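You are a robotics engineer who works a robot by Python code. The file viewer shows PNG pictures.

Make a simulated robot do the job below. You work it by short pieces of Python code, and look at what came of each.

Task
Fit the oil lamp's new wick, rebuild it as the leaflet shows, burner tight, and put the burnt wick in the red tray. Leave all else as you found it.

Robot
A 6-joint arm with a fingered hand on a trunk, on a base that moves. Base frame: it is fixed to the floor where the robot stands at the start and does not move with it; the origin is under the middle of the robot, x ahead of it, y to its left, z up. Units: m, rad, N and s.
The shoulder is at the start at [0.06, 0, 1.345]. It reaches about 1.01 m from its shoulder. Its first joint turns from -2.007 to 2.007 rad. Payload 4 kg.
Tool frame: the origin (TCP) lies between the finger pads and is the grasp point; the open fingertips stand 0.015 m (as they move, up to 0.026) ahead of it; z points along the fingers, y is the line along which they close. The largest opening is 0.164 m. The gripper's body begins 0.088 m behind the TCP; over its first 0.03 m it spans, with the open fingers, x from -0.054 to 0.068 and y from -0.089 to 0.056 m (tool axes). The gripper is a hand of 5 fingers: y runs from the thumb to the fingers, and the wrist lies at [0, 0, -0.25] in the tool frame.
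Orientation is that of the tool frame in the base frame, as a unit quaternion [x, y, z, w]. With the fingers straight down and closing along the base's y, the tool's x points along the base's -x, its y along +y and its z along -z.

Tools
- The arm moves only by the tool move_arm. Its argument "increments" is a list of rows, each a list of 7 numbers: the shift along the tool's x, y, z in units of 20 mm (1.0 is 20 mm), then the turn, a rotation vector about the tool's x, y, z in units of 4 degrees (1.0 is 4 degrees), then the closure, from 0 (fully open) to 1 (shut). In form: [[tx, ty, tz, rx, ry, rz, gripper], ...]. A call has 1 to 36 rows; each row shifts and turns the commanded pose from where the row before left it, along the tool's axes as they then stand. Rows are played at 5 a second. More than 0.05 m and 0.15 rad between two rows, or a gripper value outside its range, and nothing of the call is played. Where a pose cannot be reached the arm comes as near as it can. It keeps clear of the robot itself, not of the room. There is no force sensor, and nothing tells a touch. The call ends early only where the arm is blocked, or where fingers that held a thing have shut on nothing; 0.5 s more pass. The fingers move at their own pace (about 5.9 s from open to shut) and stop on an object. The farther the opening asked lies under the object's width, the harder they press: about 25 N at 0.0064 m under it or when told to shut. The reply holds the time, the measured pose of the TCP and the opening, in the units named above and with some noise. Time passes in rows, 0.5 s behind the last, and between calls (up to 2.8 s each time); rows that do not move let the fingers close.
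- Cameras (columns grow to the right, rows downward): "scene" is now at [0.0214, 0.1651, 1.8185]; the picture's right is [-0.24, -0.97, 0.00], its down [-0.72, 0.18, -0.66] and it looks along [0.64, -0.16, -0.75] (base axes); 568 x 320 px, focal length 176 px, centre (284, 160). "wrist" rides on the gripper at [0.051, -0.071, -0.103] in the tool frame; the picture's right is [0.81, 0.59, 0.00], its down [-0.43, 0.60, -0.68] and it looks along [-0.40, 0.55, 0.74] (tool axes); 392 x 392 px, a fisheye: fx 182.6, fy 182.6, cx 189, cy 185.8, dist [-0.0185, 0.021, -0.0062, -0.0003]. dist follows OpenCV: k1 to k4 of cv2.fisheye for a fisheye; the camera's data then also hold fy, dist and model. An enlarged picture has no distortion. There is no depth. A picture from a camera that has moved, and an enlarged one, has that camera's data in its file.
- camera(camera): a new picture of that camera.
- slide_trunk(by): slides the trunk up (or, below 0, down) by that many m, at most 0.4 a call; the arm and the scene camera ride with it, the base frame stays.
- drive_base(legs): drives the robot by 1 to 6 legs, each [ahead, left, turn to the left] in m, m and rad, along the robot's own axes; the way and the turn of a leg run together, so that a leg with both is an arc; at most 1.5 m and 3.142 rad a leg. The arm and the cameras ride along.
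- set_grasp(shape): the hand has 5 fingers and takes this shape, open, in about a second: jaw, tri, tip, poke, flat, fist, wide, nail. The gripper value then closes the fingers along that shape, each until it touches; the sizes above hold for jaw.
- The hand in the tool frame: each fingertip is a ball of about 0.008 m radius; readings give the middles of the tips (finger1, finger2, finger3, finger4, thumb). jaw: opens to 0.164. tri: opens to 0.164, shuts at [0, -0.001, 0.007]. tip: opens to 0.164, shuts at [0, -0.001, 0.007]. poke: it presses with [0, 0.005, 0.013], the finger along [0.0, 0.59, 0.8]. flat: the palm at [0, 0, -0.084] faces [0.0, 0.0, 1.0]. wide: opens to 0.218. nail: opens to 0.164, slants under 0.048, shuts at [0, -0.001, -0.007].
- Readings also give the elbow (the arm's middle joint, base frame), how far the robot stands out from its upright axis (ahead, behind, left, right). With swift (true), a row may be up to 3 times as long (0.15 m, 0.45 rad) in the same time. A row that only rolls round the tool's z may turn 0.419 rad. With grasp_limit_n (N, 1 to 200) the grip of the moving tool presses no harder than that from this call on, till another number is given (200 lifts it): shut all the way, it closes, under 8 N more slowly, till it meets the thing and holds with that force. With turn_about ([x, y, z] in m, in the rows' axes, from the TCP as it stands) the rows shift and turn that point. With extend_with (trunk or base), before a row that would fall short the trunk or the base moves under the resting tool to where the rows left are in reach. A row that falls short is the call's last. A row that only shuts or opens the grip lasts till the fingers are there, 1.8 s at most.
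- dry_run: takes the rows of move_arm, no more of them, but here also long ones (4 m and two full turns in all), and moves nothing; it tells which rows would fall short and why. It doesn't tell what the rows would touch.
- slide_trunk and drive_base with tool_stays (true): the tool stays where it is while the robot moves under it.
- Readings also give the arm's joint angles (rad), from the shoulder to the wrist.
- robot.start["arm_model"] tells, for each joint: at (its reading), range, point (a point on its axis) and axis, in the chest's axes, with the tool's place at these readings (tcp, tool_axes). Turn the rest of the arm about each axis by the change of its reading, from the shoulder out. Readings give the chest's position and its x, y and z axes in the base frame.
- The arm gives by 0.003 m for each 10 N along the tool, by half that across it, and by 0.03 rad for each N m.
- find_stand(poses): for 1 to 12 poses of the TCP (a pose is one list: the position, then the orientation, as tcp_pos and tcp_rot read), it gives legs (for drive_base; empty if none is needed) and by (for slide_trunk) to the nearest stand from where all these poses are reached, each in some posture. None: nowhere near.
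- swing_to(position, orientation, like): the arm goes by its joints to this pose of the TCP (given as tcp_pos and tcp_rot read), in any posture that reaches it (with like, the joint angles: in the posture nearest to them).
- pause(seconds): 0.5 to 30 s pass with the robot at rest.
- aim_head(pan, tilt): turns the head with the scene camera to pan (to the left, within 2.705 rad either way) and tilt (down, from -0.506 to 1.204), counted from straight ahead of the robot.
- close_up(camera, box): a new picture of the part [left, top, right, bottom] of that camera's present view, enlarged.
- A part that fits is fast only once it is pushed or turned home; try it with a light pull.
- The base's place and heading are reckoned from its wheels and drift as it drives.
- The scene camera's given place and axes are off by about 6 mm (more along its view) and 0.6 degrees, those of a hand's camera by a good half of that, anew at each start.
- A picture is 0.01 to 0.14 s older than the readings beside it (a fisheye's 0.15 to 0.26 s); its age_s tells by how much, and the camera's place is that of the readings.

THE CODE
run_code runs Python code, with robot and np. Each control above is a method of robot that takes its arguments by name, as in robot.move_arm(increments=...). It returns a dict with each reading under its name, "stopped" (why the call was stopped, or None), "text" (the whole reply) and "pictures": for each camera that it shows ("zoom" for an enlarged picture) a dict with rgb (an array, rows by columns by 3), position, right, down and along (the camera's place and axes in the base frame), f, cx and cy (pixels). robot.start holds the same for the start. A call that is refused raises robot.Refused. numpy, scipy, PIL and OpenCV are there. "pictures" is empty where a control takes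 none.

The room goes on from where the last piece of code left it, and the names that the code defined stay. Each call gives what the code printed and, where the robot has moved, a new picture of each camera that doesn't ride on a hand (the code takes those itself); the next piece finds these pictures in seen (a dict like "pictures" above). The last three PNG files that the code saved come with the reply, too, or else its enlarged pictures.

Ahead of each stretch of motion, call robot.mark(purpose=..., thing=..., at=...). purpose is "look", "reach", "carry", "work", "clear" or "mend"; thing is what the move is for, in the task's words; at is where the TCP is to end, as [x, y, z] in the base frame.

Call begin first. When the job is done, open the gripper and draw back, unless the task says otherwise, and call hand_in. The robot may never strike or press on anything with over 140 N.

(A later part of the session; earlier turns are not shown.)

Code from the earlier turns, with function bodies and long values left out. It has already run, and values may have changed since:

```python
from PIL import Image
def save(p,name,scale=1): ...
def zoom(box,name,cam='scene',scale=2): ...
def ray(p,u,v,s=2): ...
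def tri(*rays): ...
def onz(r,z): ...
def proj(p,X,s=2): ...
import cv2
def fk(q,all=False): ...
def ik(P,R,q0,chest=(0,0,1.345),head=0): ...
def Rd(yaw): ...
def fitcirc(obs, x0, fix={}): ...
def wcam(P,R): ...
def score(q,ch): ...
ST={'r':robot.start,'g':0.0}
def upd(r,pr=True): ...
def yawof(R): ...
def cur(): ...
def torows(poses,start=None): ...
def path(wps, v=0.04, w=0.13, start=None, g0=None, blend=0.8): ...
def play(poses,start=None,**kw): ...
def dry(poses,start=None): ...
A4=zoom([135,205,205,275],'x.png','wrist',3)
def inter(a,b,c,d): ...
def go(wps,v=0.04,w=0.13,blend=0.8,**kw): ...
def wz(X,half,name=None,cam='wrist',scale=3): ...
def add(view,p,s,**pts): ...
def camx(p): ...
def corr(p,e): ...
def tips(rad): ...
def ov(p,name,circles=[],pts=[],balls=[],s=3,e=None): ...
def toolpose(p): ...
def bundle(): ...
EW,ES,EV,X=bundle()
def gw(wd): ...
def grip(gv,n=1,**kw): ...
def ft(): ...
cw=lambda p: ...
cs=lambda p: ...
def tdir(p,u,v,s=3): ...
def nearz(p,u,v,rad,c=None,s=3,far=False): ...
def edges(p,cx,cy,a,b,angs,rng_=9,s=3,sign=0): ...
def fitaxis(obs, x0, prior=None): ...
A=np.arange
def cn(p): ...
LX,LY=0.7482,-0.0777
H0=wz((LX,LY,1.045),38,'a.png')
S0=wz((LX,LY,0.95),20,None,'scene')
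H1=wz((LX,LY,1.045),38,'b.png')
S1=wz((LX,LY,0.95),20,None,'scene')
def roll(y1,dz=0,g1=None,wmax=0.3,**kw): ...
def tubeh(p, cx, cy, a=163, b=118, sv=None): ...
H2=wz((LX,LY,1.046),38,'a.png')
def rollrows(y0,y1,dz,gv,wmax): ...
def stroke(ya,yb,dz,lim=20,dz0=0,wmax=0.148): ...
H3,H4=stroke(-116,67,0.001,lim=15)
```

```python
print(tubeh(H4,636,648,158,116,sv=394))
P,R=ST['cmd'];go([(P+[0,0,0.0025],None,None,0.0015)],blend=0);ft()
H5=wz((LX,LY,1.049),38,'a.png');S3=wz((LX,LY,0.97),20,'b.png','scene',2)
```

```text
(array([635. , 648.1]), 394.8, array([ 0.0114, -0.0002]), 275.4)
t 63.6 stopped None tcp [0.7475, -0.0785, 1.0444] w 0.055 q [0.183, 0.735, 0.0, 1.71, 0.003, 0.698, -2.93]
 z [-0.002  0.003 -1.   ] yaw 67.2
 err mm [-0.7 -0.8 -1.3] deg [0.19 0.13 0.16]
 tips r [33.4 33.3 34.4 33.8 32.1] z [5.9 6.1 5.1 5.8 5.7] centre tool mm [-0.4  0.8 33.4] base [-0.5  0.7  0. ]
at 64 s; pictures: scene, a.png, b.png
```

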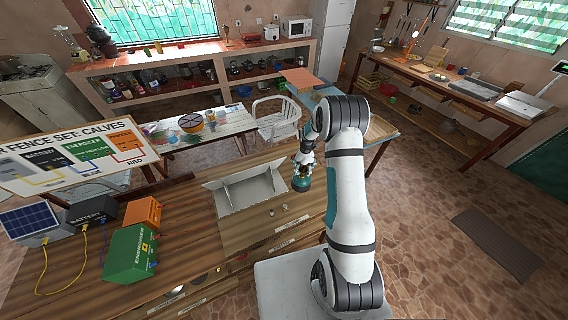

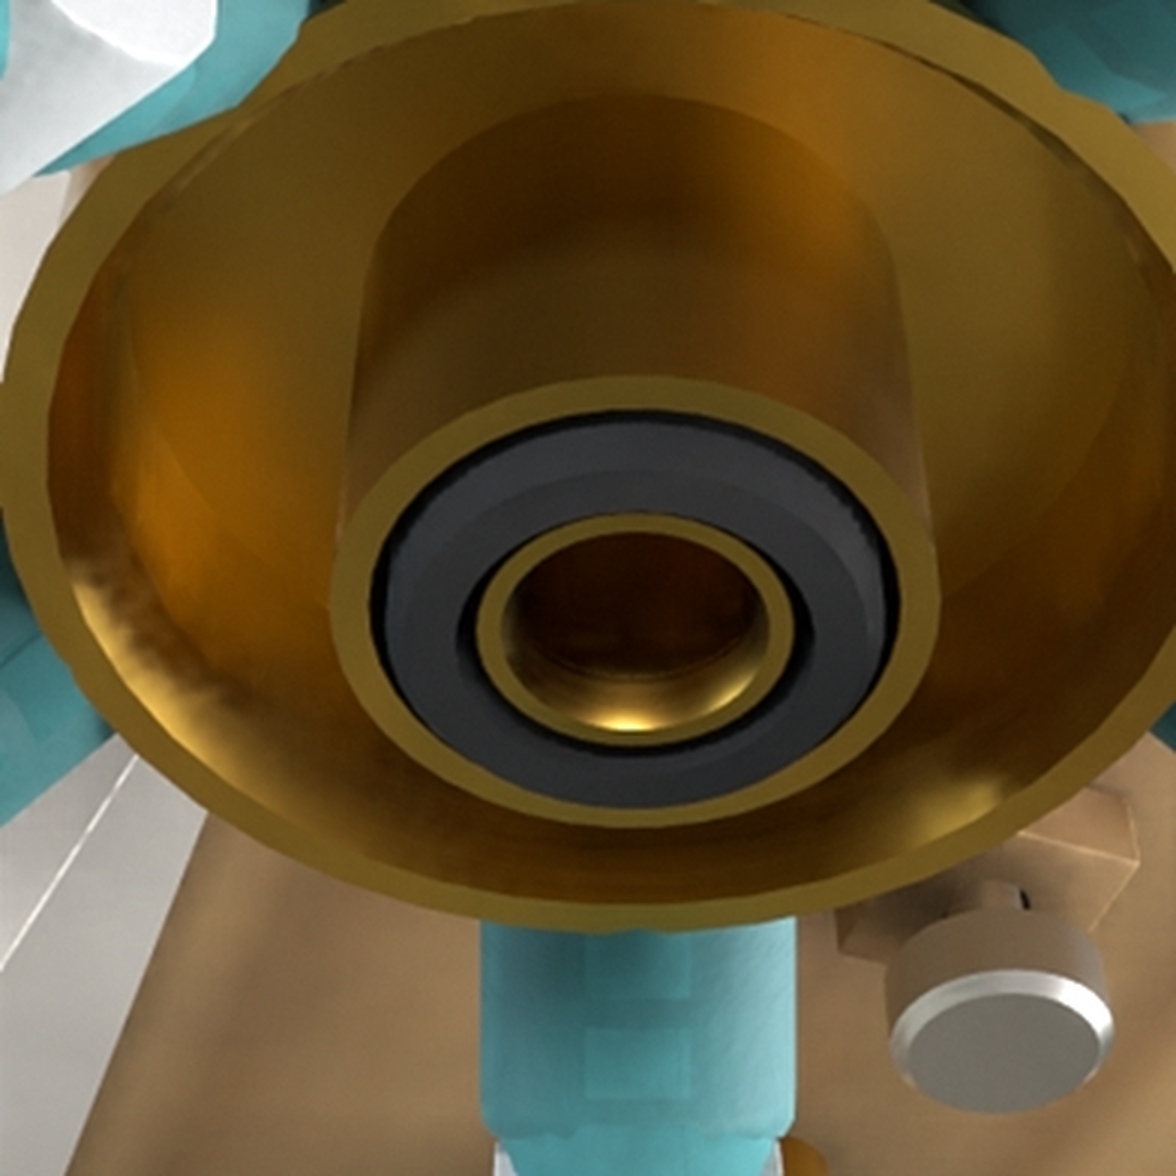

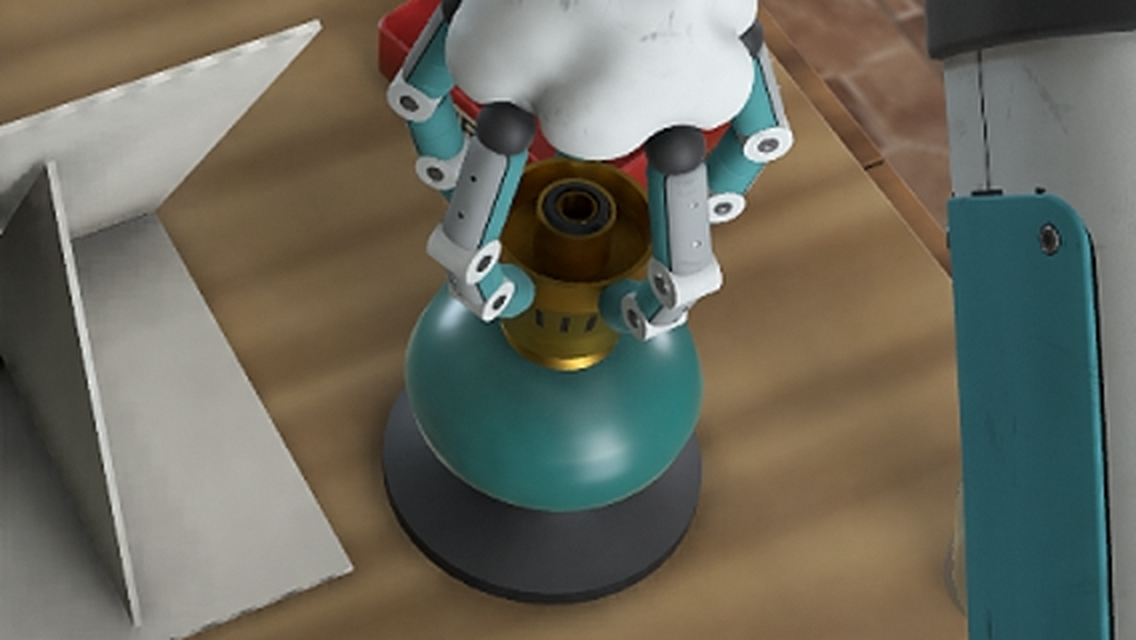

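```python
def stroke(ya,yb,dz,lim=20,dz0=0,wmax=0.148,zc=1.049):
    P,R=ST['cmd'];go_=gw(0.071)
    rows=[[0,0,0,0,0,0,go_]]+rollrows(yawof(R),ya,dz0,go_,0.4)+[[0,0,0,0,0,0,1]]
    r=upd(robot.move_arm(increments=rows,grasp_limit_n=lim));ST['g']=1;ST['cmd']=(P+[0,0,dz0],Rd(ya));ft()
    pa=wz((LX,LY,zc),38,'a.png',scale=2)
    if r['stopped']: print(r['text']);return pa,None
    roll(yb,dz,wmax=wmax);ft()
    return pa,wz((LX,LY,zc),38,'b.png')
H6,H7=stroke(-116,67,0.0035,lim=15,dz0=-0.003,wmax=0.2)
S3=wz((LX,LY,0.97),20,'c.png','scene',2);print(ST['cmd'][0])
```

```text
t 68.6 stopped None tcp [0.7482, -0.0786, 1.0426] w 0.053 q [0.183, 0.742, 0.0, 1.707, 0.009, 0.696, 0.264]
 z [-0.005  0.004 -1.   ] yaw -116.0
 tips r [33.6 34.5 34.4 33.8 32.1] z [5.8 6.2 5.1 5.8 5.7] centre tool mm [-0.   1.1 33.7] base [ 1.  -0.5  0. ]
t 72.3 stopped None tcp [0.7488, -0.0785, 1.0434] w 0.0525 q [0.183, 0.738, 0.0, 1.709, 0.003, 0.696, -2.927]
 z [-0.002  0.003 -1.   ] yaw 67.2
 tips r [33.1 34.8 34.9 33.8 32.1] z [6.1 6.1 5.6 5.8 5.7] centre tool mm [-0.3  1.5 33.7] base [-1.2  0.9  0. ]
[ 0.7482 -0.0777  1.0462]
at 72 s; pictures: scene, a.png, b.png, c.png
```

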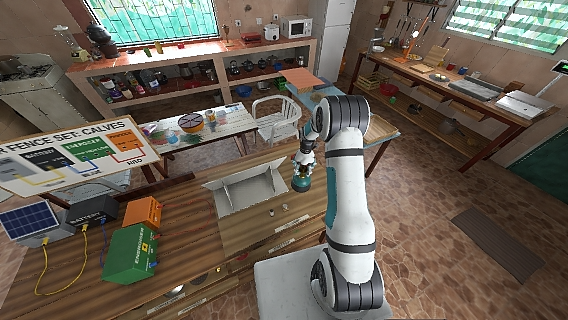

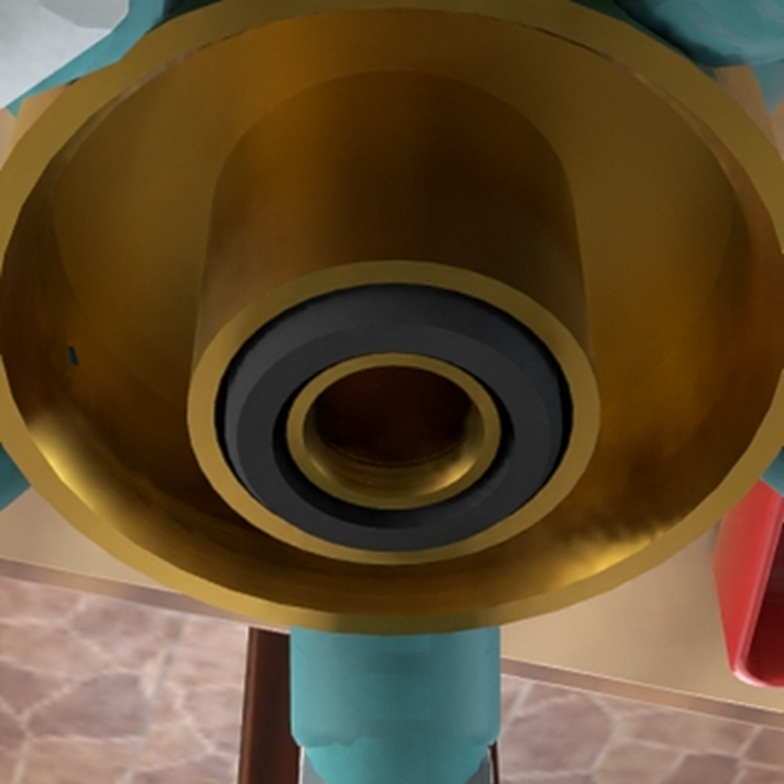

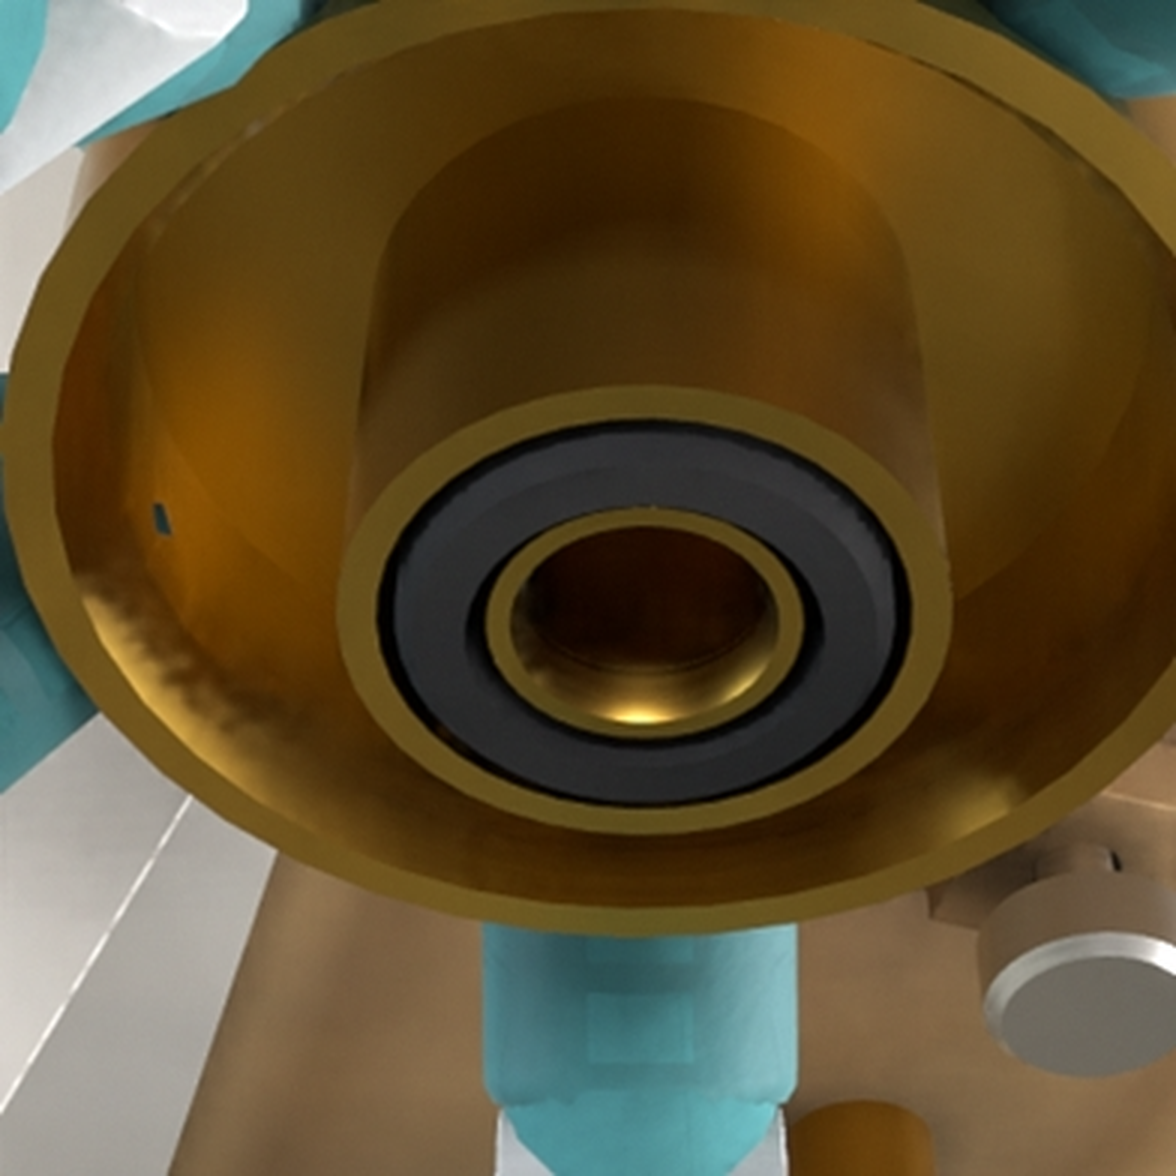

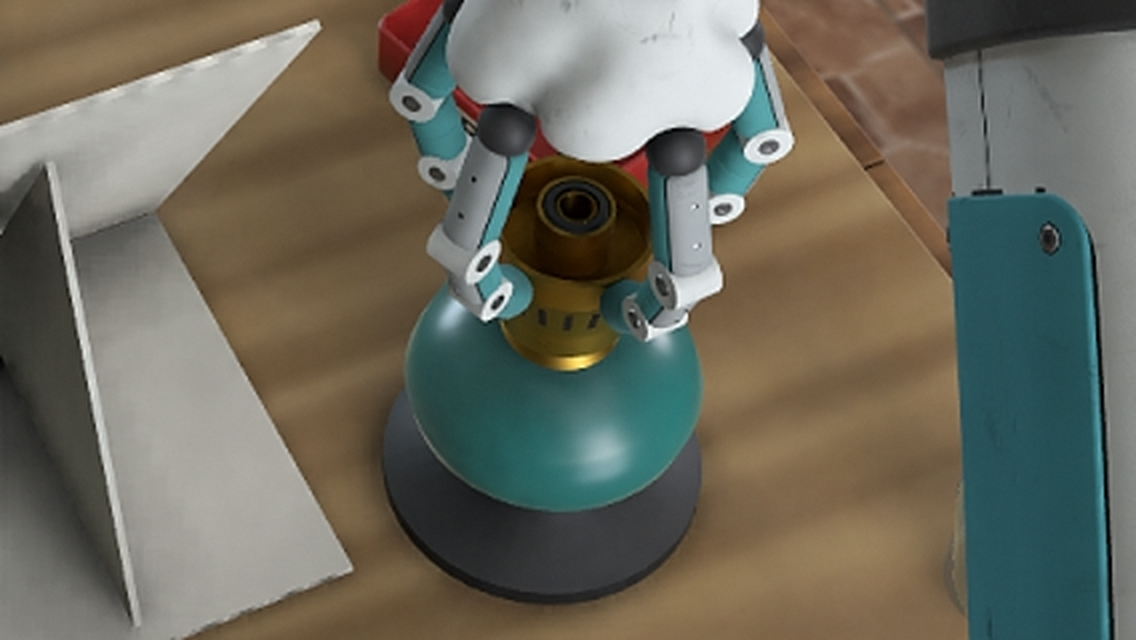

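```python
print(tubeh(H7,645,622,159,116,sv=384))
H8,H9=stroke(-116,67,0.003,lim=15,dz0=-0.0015,wmax=0.2,zc=1.051)
S3=wz((LX,LY,0.97),20,'c.png','scene',2);print(ST['cmd'][0])
```

```text
(array([644.3, 622.6]), 384.5, array([0.0087, 0.0078]), 257.2)
t 77.3 stopped None tcp [0.7488, -0.0771, 1.0437] w 0.054 q [0.183, 0.737, 0.0, 1.707, 0.009, 0.702, 0.264]
 z [-0.003  0.005 -1.   ] yaw -116.0
 tips r [32.7 34.3 33.1 33.9 34.1] z [6.3 5.9 6.7 5.8 5.6] centre tool mm [-0.2 -0.1 33.6] base [-0.1 -0.1  0. ]
t 81.1 stopped None tcp [0.7475, -0.0788, 1.0462] w 0.0534 q [0.182, 0.733, 0.0, 1.71, -0.003, 0.702, -2.915]
 z [-0.005 -0.003 -1.   ] yaw 66.7
 tips r [32.9 34.2 35.1 33.3 33.5] z [6.3 6.2 6.3 6.5 6.5] centre tool mm [-0.4  0.8 33.8] base [-0.6  0.7  0. ]
[ 0.7482 -0.0777  1.0477]
at 81 s; pictures: scene, a.png, b.png, c.png
```

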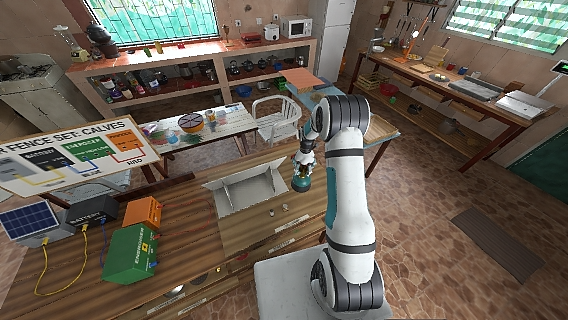

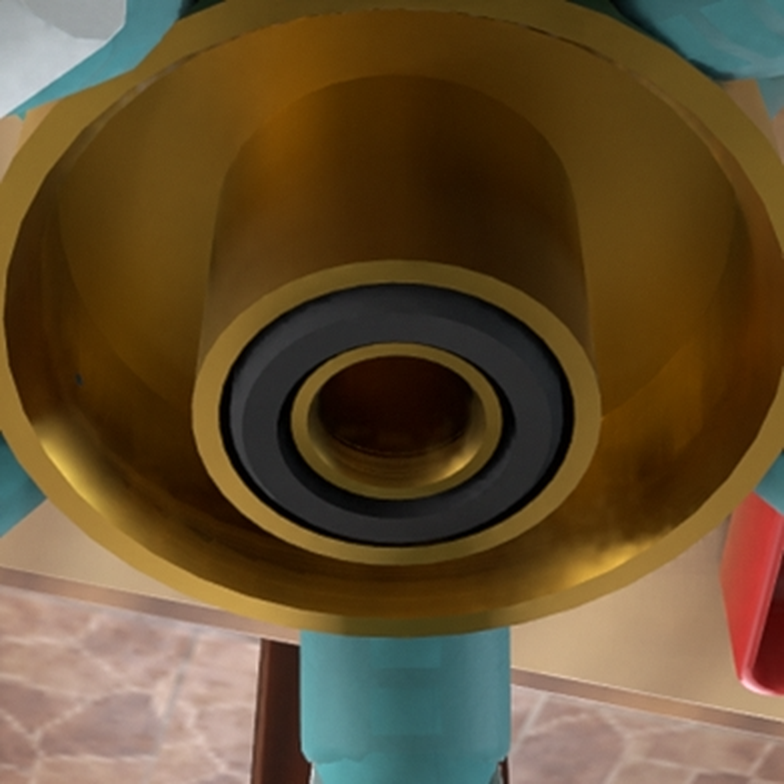

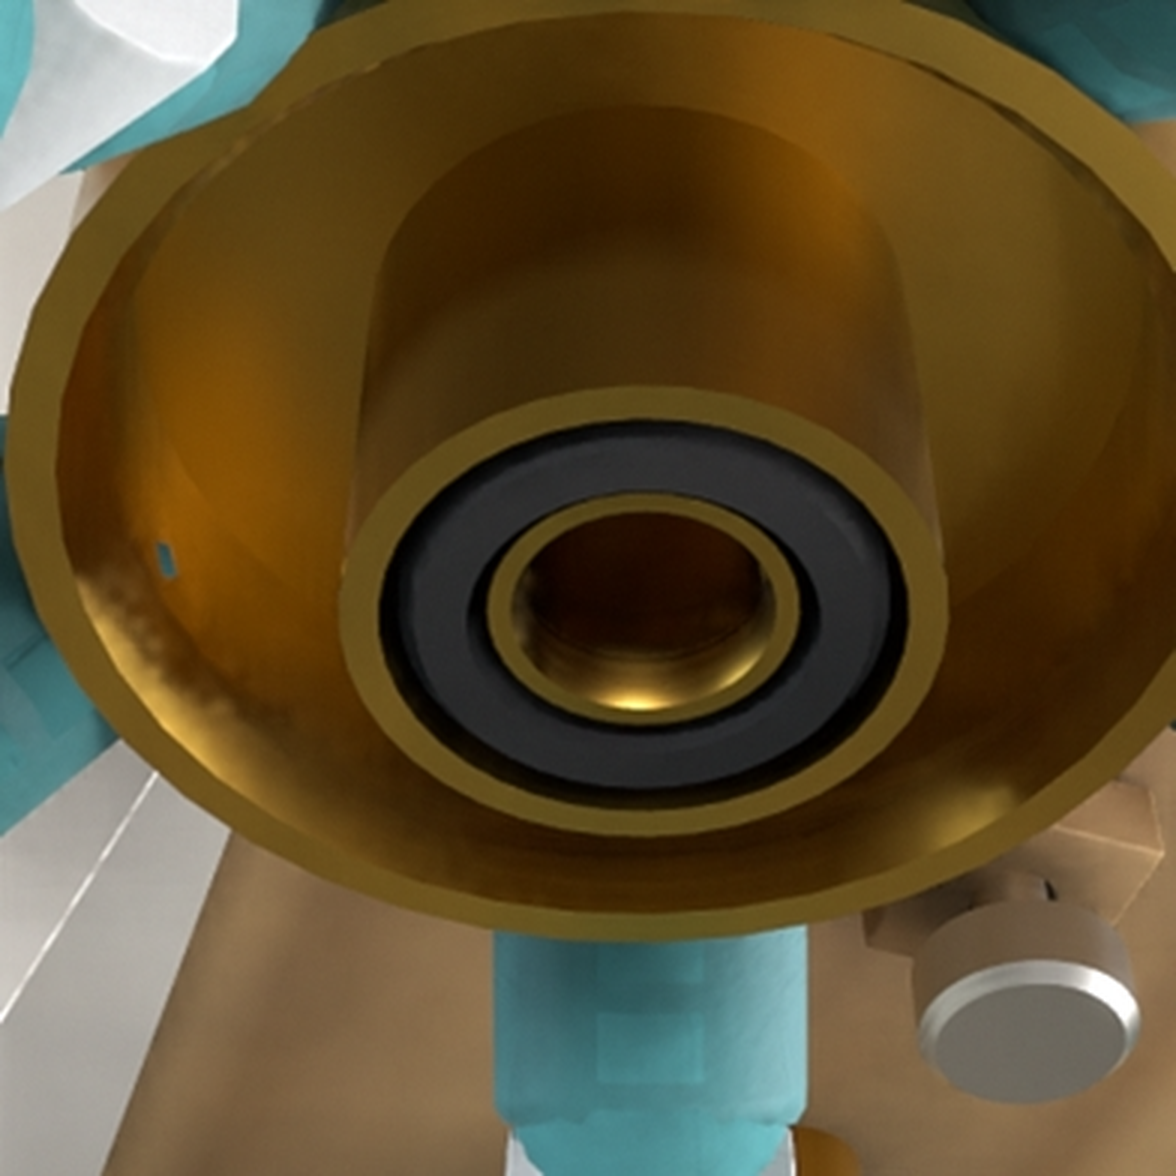

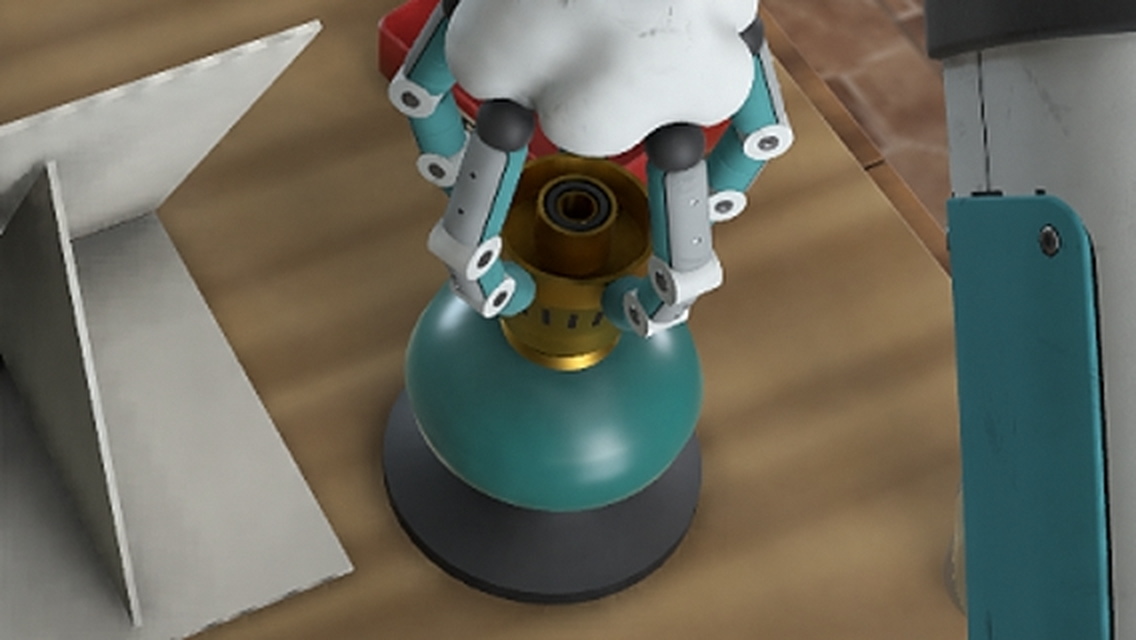

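```python
print(tubeh(H9,644,608,156,116,sv=385))
H10,H11=stroke(-116,67,0.0035,lim=15,dz0=-0.002,wmax=0.2,zc=1.052)
S3=wz((LX,LY,0.97),20,'c.png','scene',2);print(ST['cmd'][0])
```

```text
(array([643.1, 608.7]), 385.5, array([ 0.0083, -0.0086]), 241.5)
t 86.1 stopped None tcp [0.7477, -0.0791, 1.0444] w 0.0543 q [0.183, 0.735, 0.0, 1.71, 0.003, 0.698, 0.271]
 z [-0.003  0.001 -1.   ] yaw -116.1
 tips r [34.3 32.9 32.5 33.3 35.7] z [6.  5.7 5.1 6.5 6.2] centre tool mm [ 0.5 -1.5 33.8] base [-1.2  1.1  0. ]
t 89.9 stopped None tcp [0.7478, -0.077, 1.0464] w 0.0534 q [0.182, 0.728, 0.0, 1.716, 0.002, 0.696, -2.93]
 z [ 0.001 -0.002 -1.   ] yaw 67.4
 tips r [34.5 32.9 33.2 33.3 34.6] z [7.1 5.7 5.9 6.5 6.1] centre tool mm [ 0.4 -0.9 33.7] base [ 0.6 -0.7  0. ]
[ 0.7482 -0.0777  1.0492]
at 90 s; pictures: scene, a.png, b.png, c.png
```

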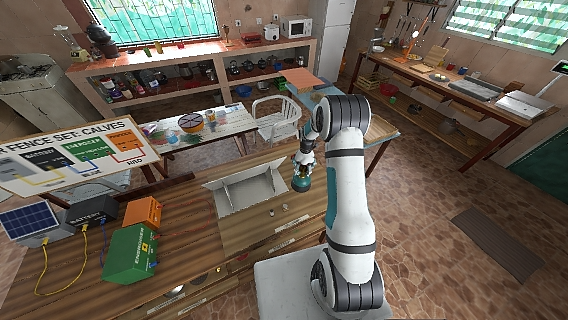

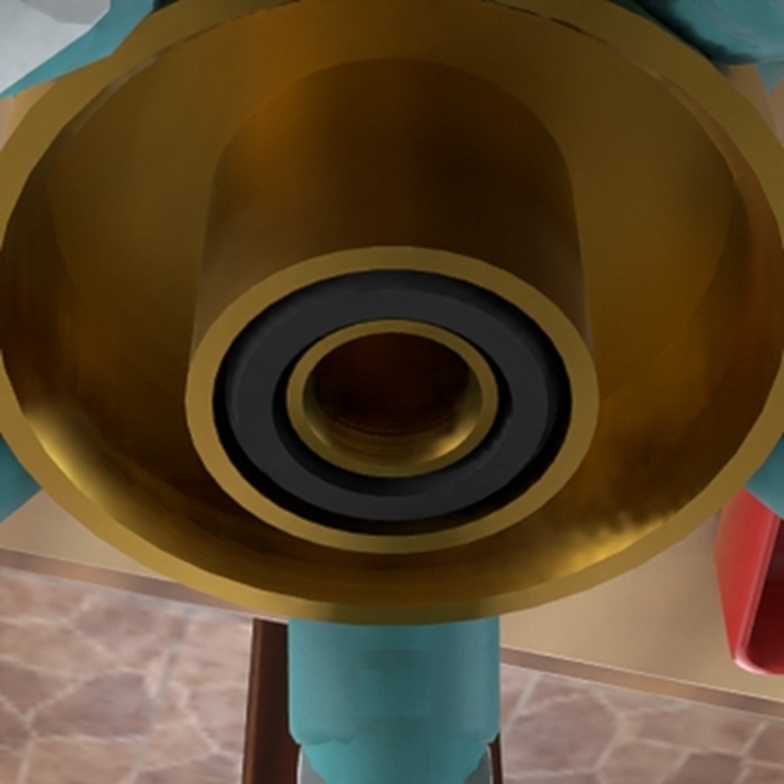

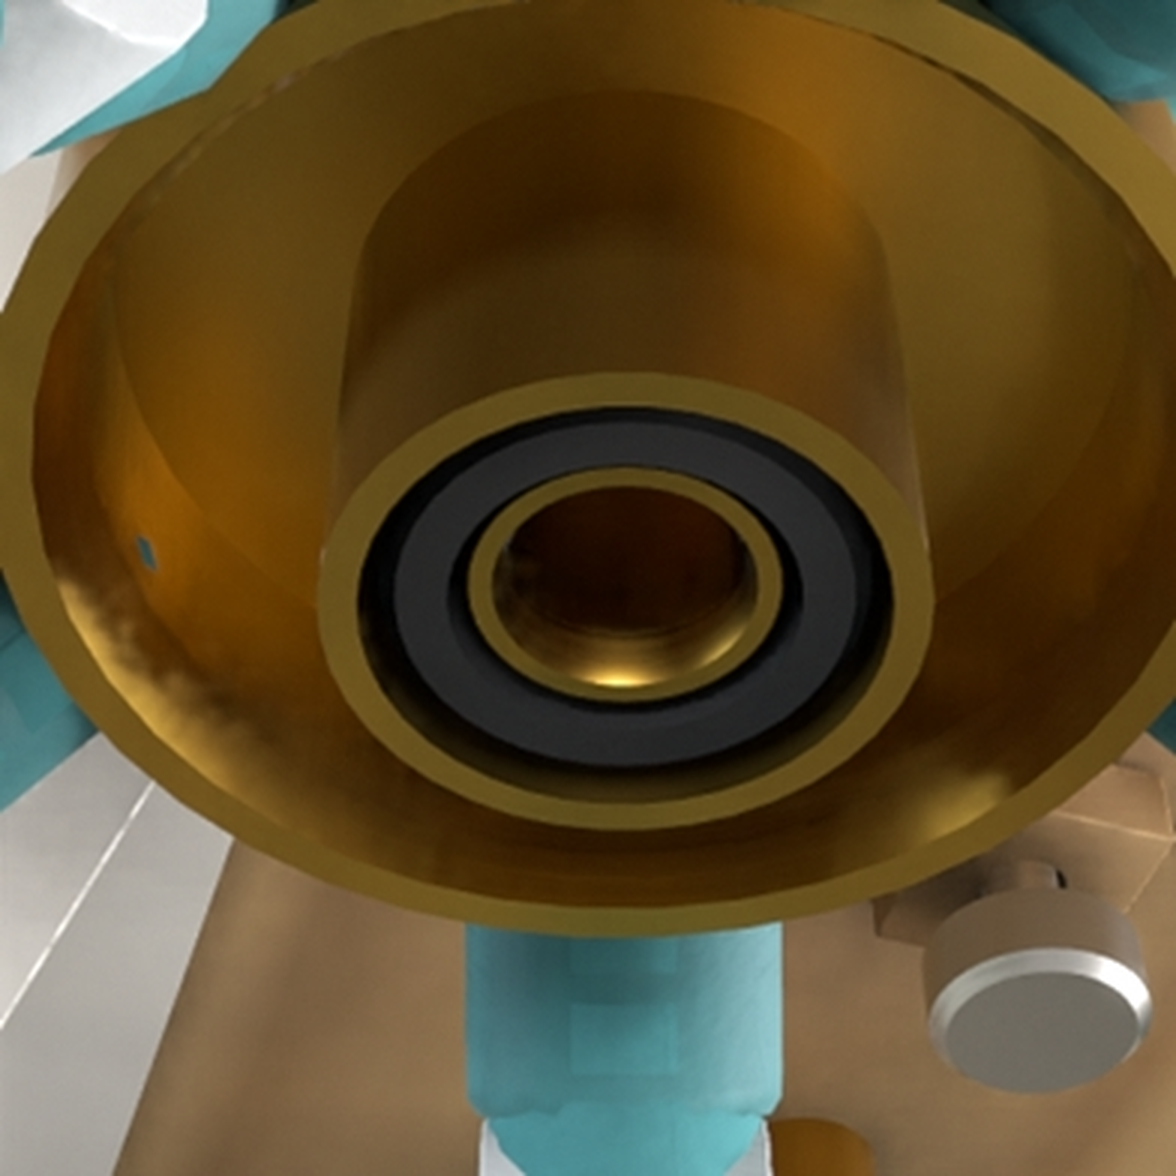

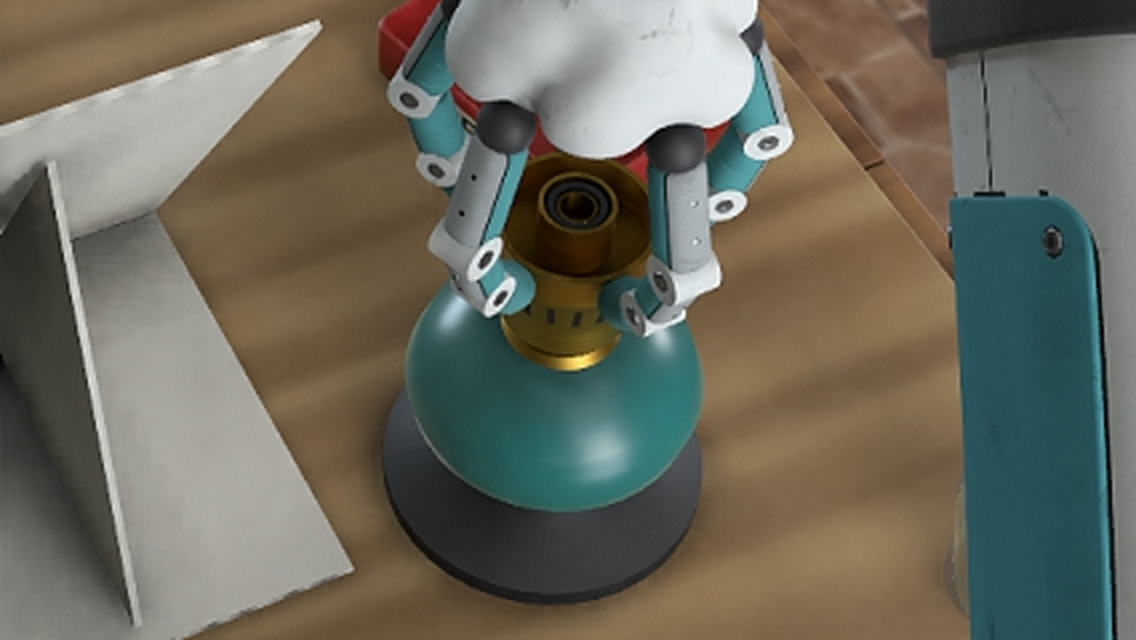

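```python
print(tubeh(H10,589,598,158,118,sv=369),tubeh(H11,625,585,156,117,sv=371))
H12,H13=stroke(-116,67,0.003,lim=15,dz0=-0.002,wmax=0.2,zc=1.053)
S3=wz((LX,LY,0.97),20,'c.png','scene',2);print(ST['cmd'][0])
```

```text
(array([587.9, 597.4]), 368.8, array([ 0.0059, -0.0132]), 247.4) (array([624.8, 584.2]), 371.9, array([ 0.0073, -0.018 ]), 229.5)
t 94.8 stopped None tcp [0.7479, -0.0777, 1.0465] w 0.0528 q [0.182, 0.73, 0.0, 1.712, 0.003, 0.7, 0.267]
 z [-0.     0.004 -1.   ] yaw -115.8
 tips r [33.6 33.8 33.2 33.3 34.6] z [6.6 6.4 5.9 6.5 6.1] centre tool mm [ 0.3 -0.4 33.7] base [-0.3  0.4  0. ]
t 98.7 stopped None tcp [0.7484, -0.0783, 1.049] w 0.0528 q [0.182, 0.726, 0.0, 1.71, 0.005, 0.705, -2.929]
 z [-0.001  0.002 -1.   ] yaw 67.3
 tips r [33.9 32.7 33.2 34.7 35.2] z [6.8 6.6 5.9 6.2 5.4] centre tool mm [-0.4 -1.2 34. ] base [ 1.3 -0.1  0. ]
[ 0.7482 -0.0777  1.0502]
at 99 s; pictures: scene, a.png, b.png, c.png
```

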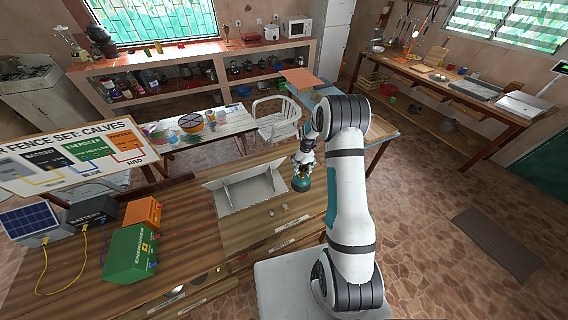

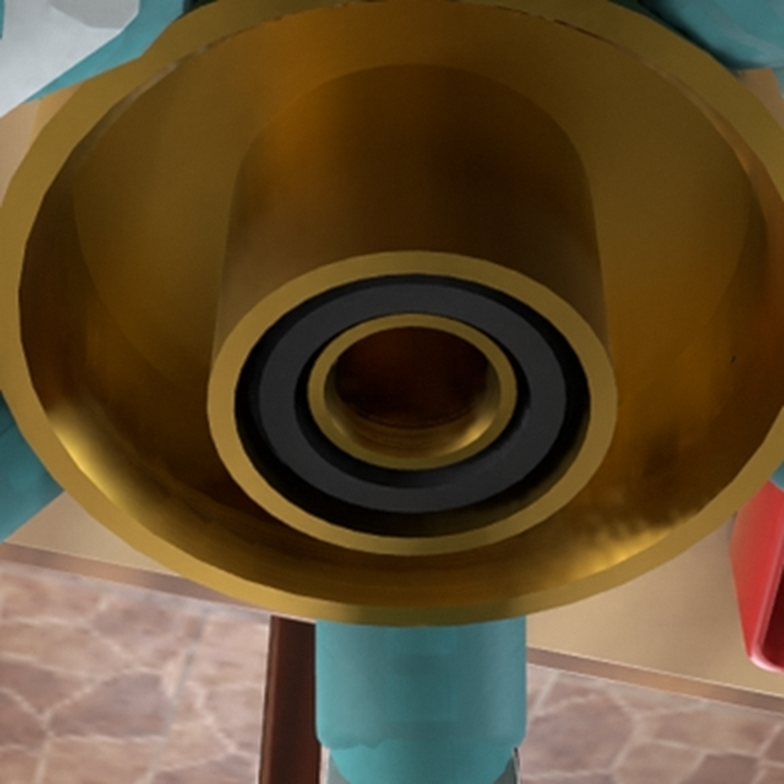

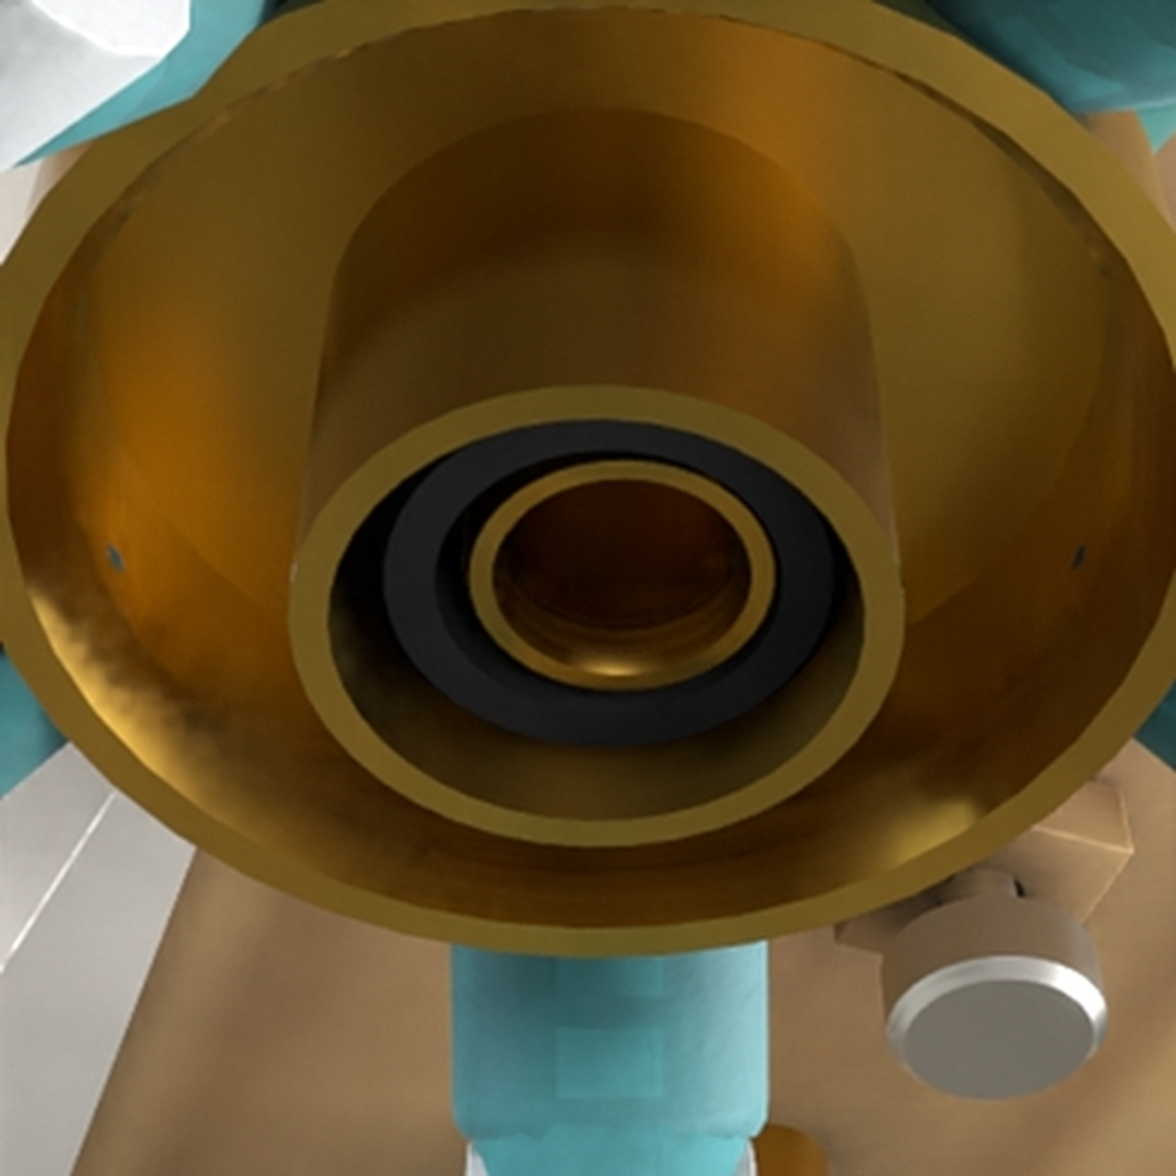

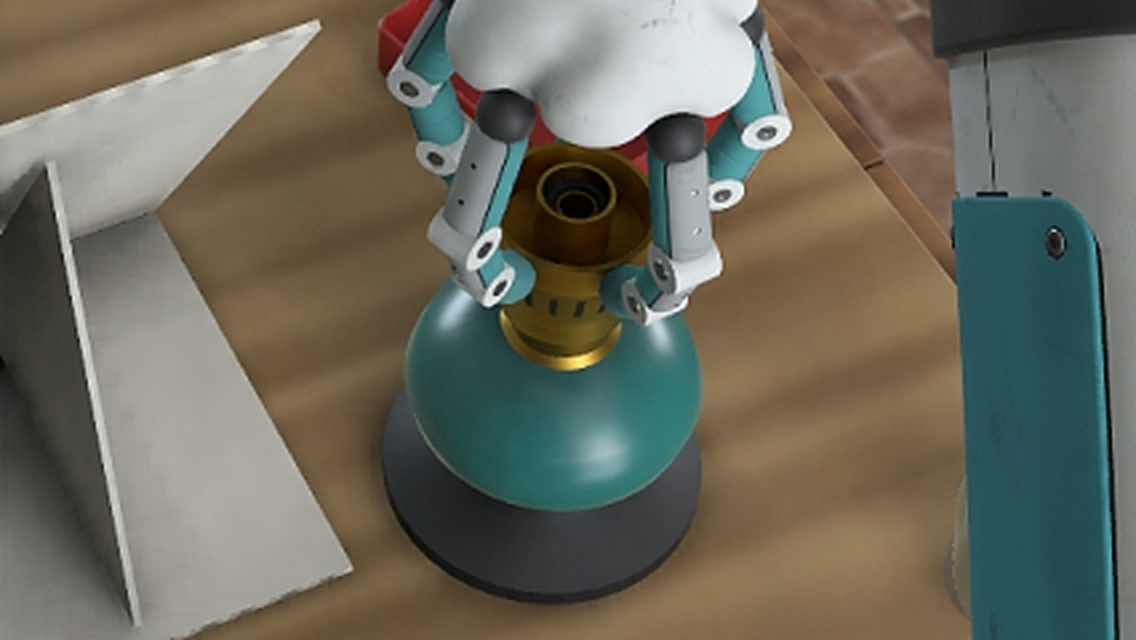

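```python
BU=np.array([0.600,-0.075])
robot.mark(purpose='carry',thing='burner',at=[0.600,-0.075,0.948])
go([((0.7475,-0.0781,1.054),None,None,0.004),((0.7475,-0.0781,1.07),None,None,0.007),((0.7475,-0.0781,1.128),None,None,0.012)]);ft()
I1=wz((LX,LY,1.09),55,'a.png');I2=wz((LX,LY,1.05),22,'b.png','scene');print(toolpose(I1)[0])
```

```text
t 102.1 stopped None tcp [0.7483, -0.0777, 1.1273] w 0.053 q [0.183, 0.583, 0.0, 1.717, 0.005, 0.841, -2.927]
 z [ 0.001  0.003 -1.   ] yaw 67.0
 err mm [ 0.8  0.4 -0.7] deg [ 0.16 -0.03 -0.  ]
 tips r [33.9 32.7 32.9 34.7 35.2] z [6.8 6.1 6.5 6.2 5.4] centre tool mm [-0.3 -1.3 33.9] base [ 1.4 -0.2  0. ]
[ 0.74788873 -0.07971594  1.12613452]
at 102 s; pictures: scene, a.png, b.png
```

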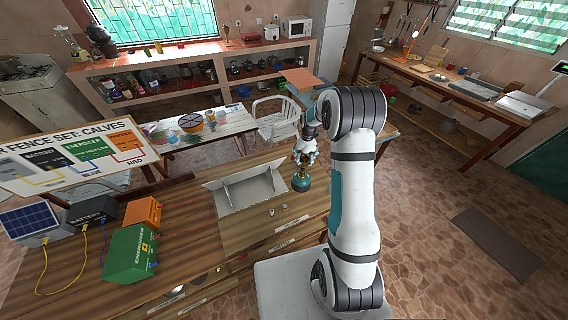

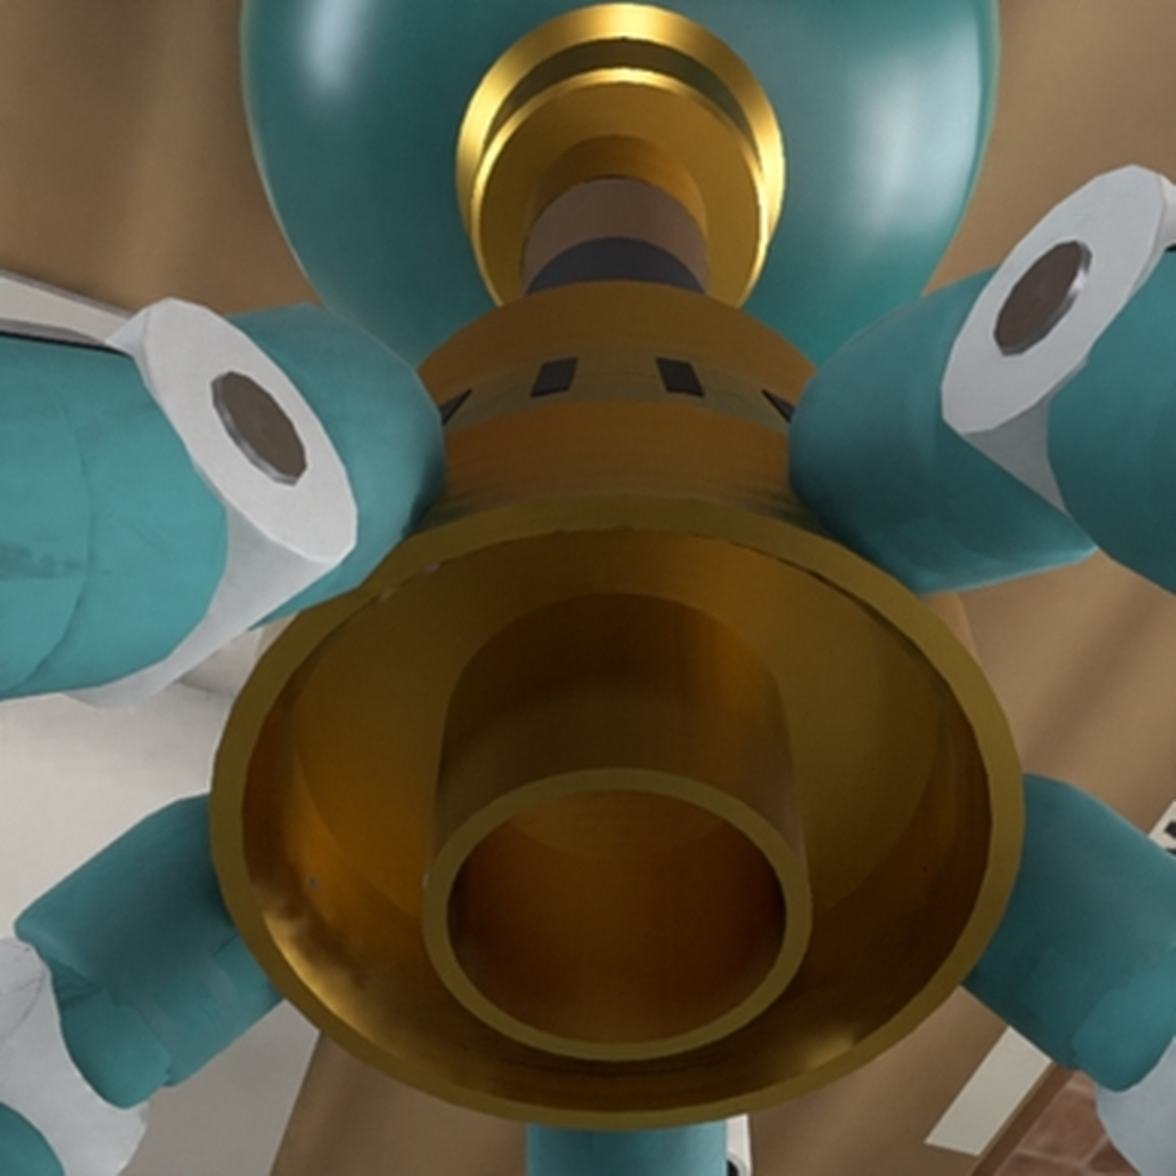

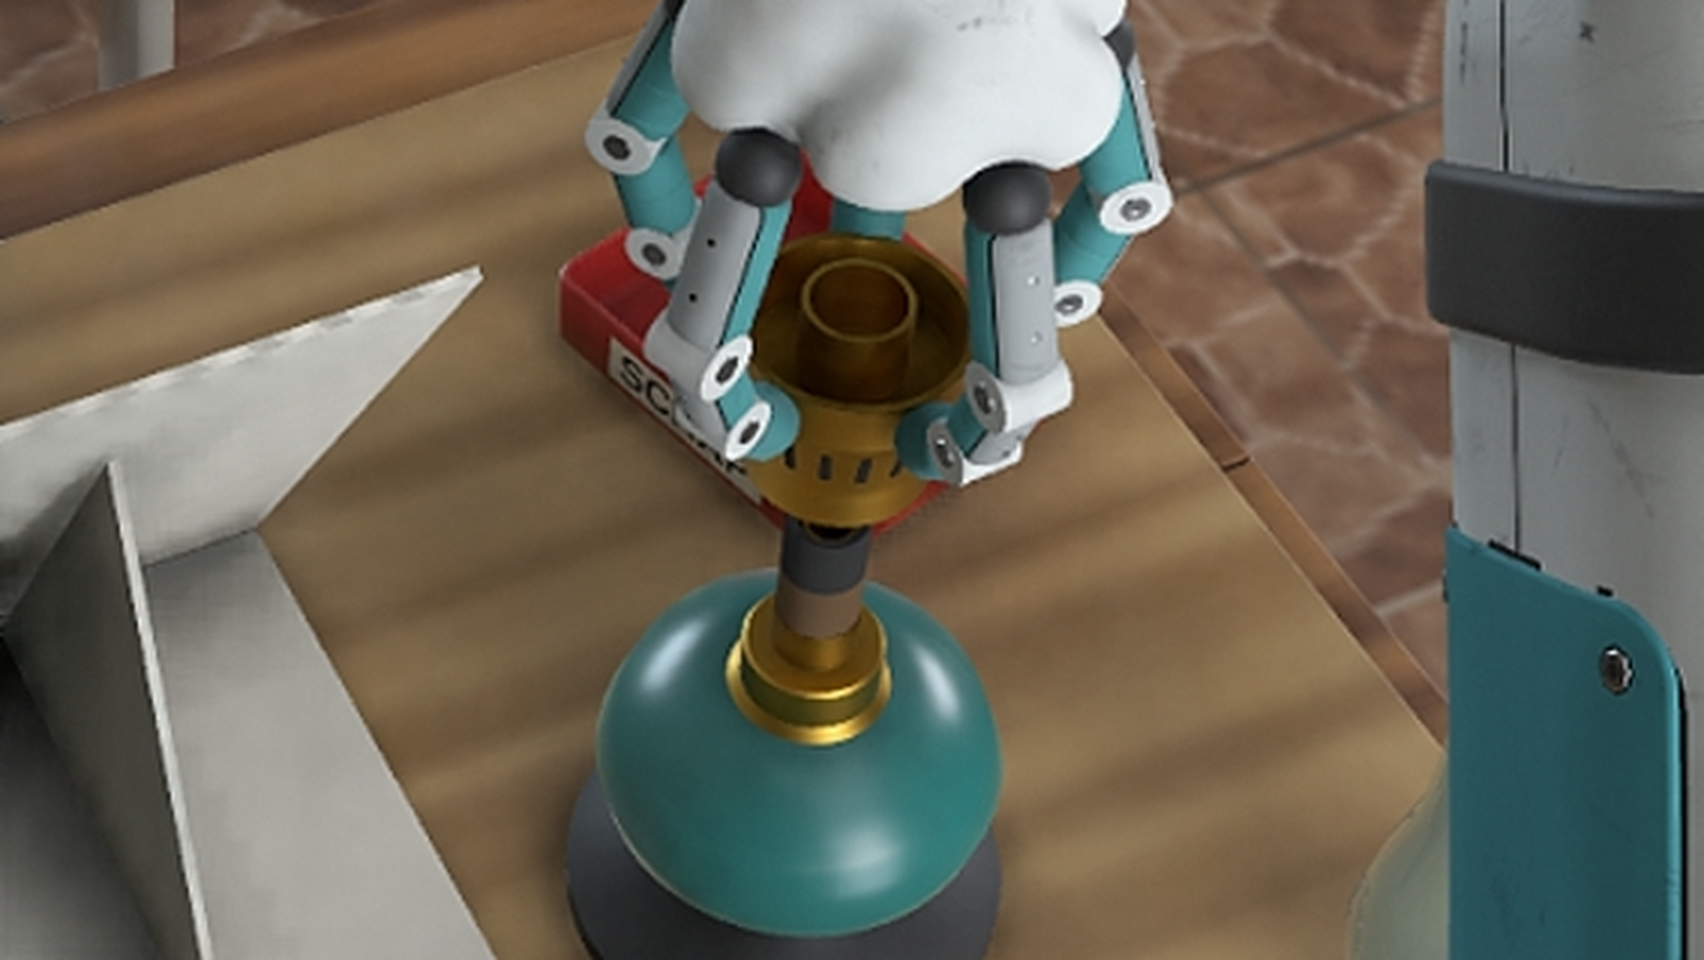

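```python
rimI=edges(I1,617,812,407,318,np.r_[A(130,216,10),A(330,411,10),A(60,121,10)],7)
slI=edges(I1,617,914,169,126,A(0,360,15),6)
botI=edges(I1,617,500,222,220,A(222,319,8),12)
print(botI.round(0).tolist())
BD=fitaxis([(cw(I1),rimI,0,0.030),(cw(I1),slI,'hs','rs'),(cw(I1),botI,'hb','rb'),(cs(I2),[(838,528),(790,514),(885,517)],'hb','rb')],dict(x=LX,y=LY,z=1.13,tx=0,ty=0,hs=.006,rs=.012,hb=-.055,rb=.022))
print(toolpose(I1)[0])
for rb in (0.0215,0.022,0.0225): print(rb,nearz(cw(I1),617,280,rb,(BD['x'],BD['y']))-BD['z'],nearz(cs(I2),838,528,rb,(BD['x'],BD['y']))-nearz(cs(I2),855,411,0.030,(BD['x'],BD['y'])),nearz(cw(A4),610,176,rb)-nearz(cw(A4),580,407,0.03))
print('collar top',nearz(cw(I1),620,82,0.0185),'wick foot',nearz(cw(I1),618,136,0.0115),nearz(cw(I1),618,179,0.0115),nearz(cw(I1),618,237,0.0115))
ov(I1,'a.png',circles=[(BD['x'],BD['y'],BD['z'],.03),(BD['x']+BD['tx']*BD['hb'],BD['y']+BD['ty']*BD['hb'],BD['z']+BD['hb'],BD['rb'])],e=EW)
```

```text
[[444.0, 346.0], [468.0, 324.0], [496.0, 308.0], [524.0, 292.0], [555.0, 287.0], [586.0, 282.0], [617.0, 280.0], [648.0, 282.0], [678.0, 288.0], [709.0, 296.0], [738.0, 309.0], [765.0, 325.0], [789.0, 346.0]]
{'x': 0.7484, 'y': -0.0791, 'z': 1.1275, 'tx': -0.0005, 'ty': -0.0001, 'hs': 0.0068, 'rs': 0.0121, 'hb': -0.0474, 'rb': 0.0243} rms 2.24
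[ 0.74788873 -0.07971594  1.12613452]
0.0215 -0.054724418307168454 -0.05390000000000006 -0.050799999999999956
0.022 -0.053524418307168364 -0.053300000000000125 -0.05039999999999989
0.0225 -0.052324418307168497 -0.05269999999999997 -0.04999999999999993
collar top 1.0023 wick foot 0.9998 1.0148 1.0327
at 102 s; pictures: a.png
```

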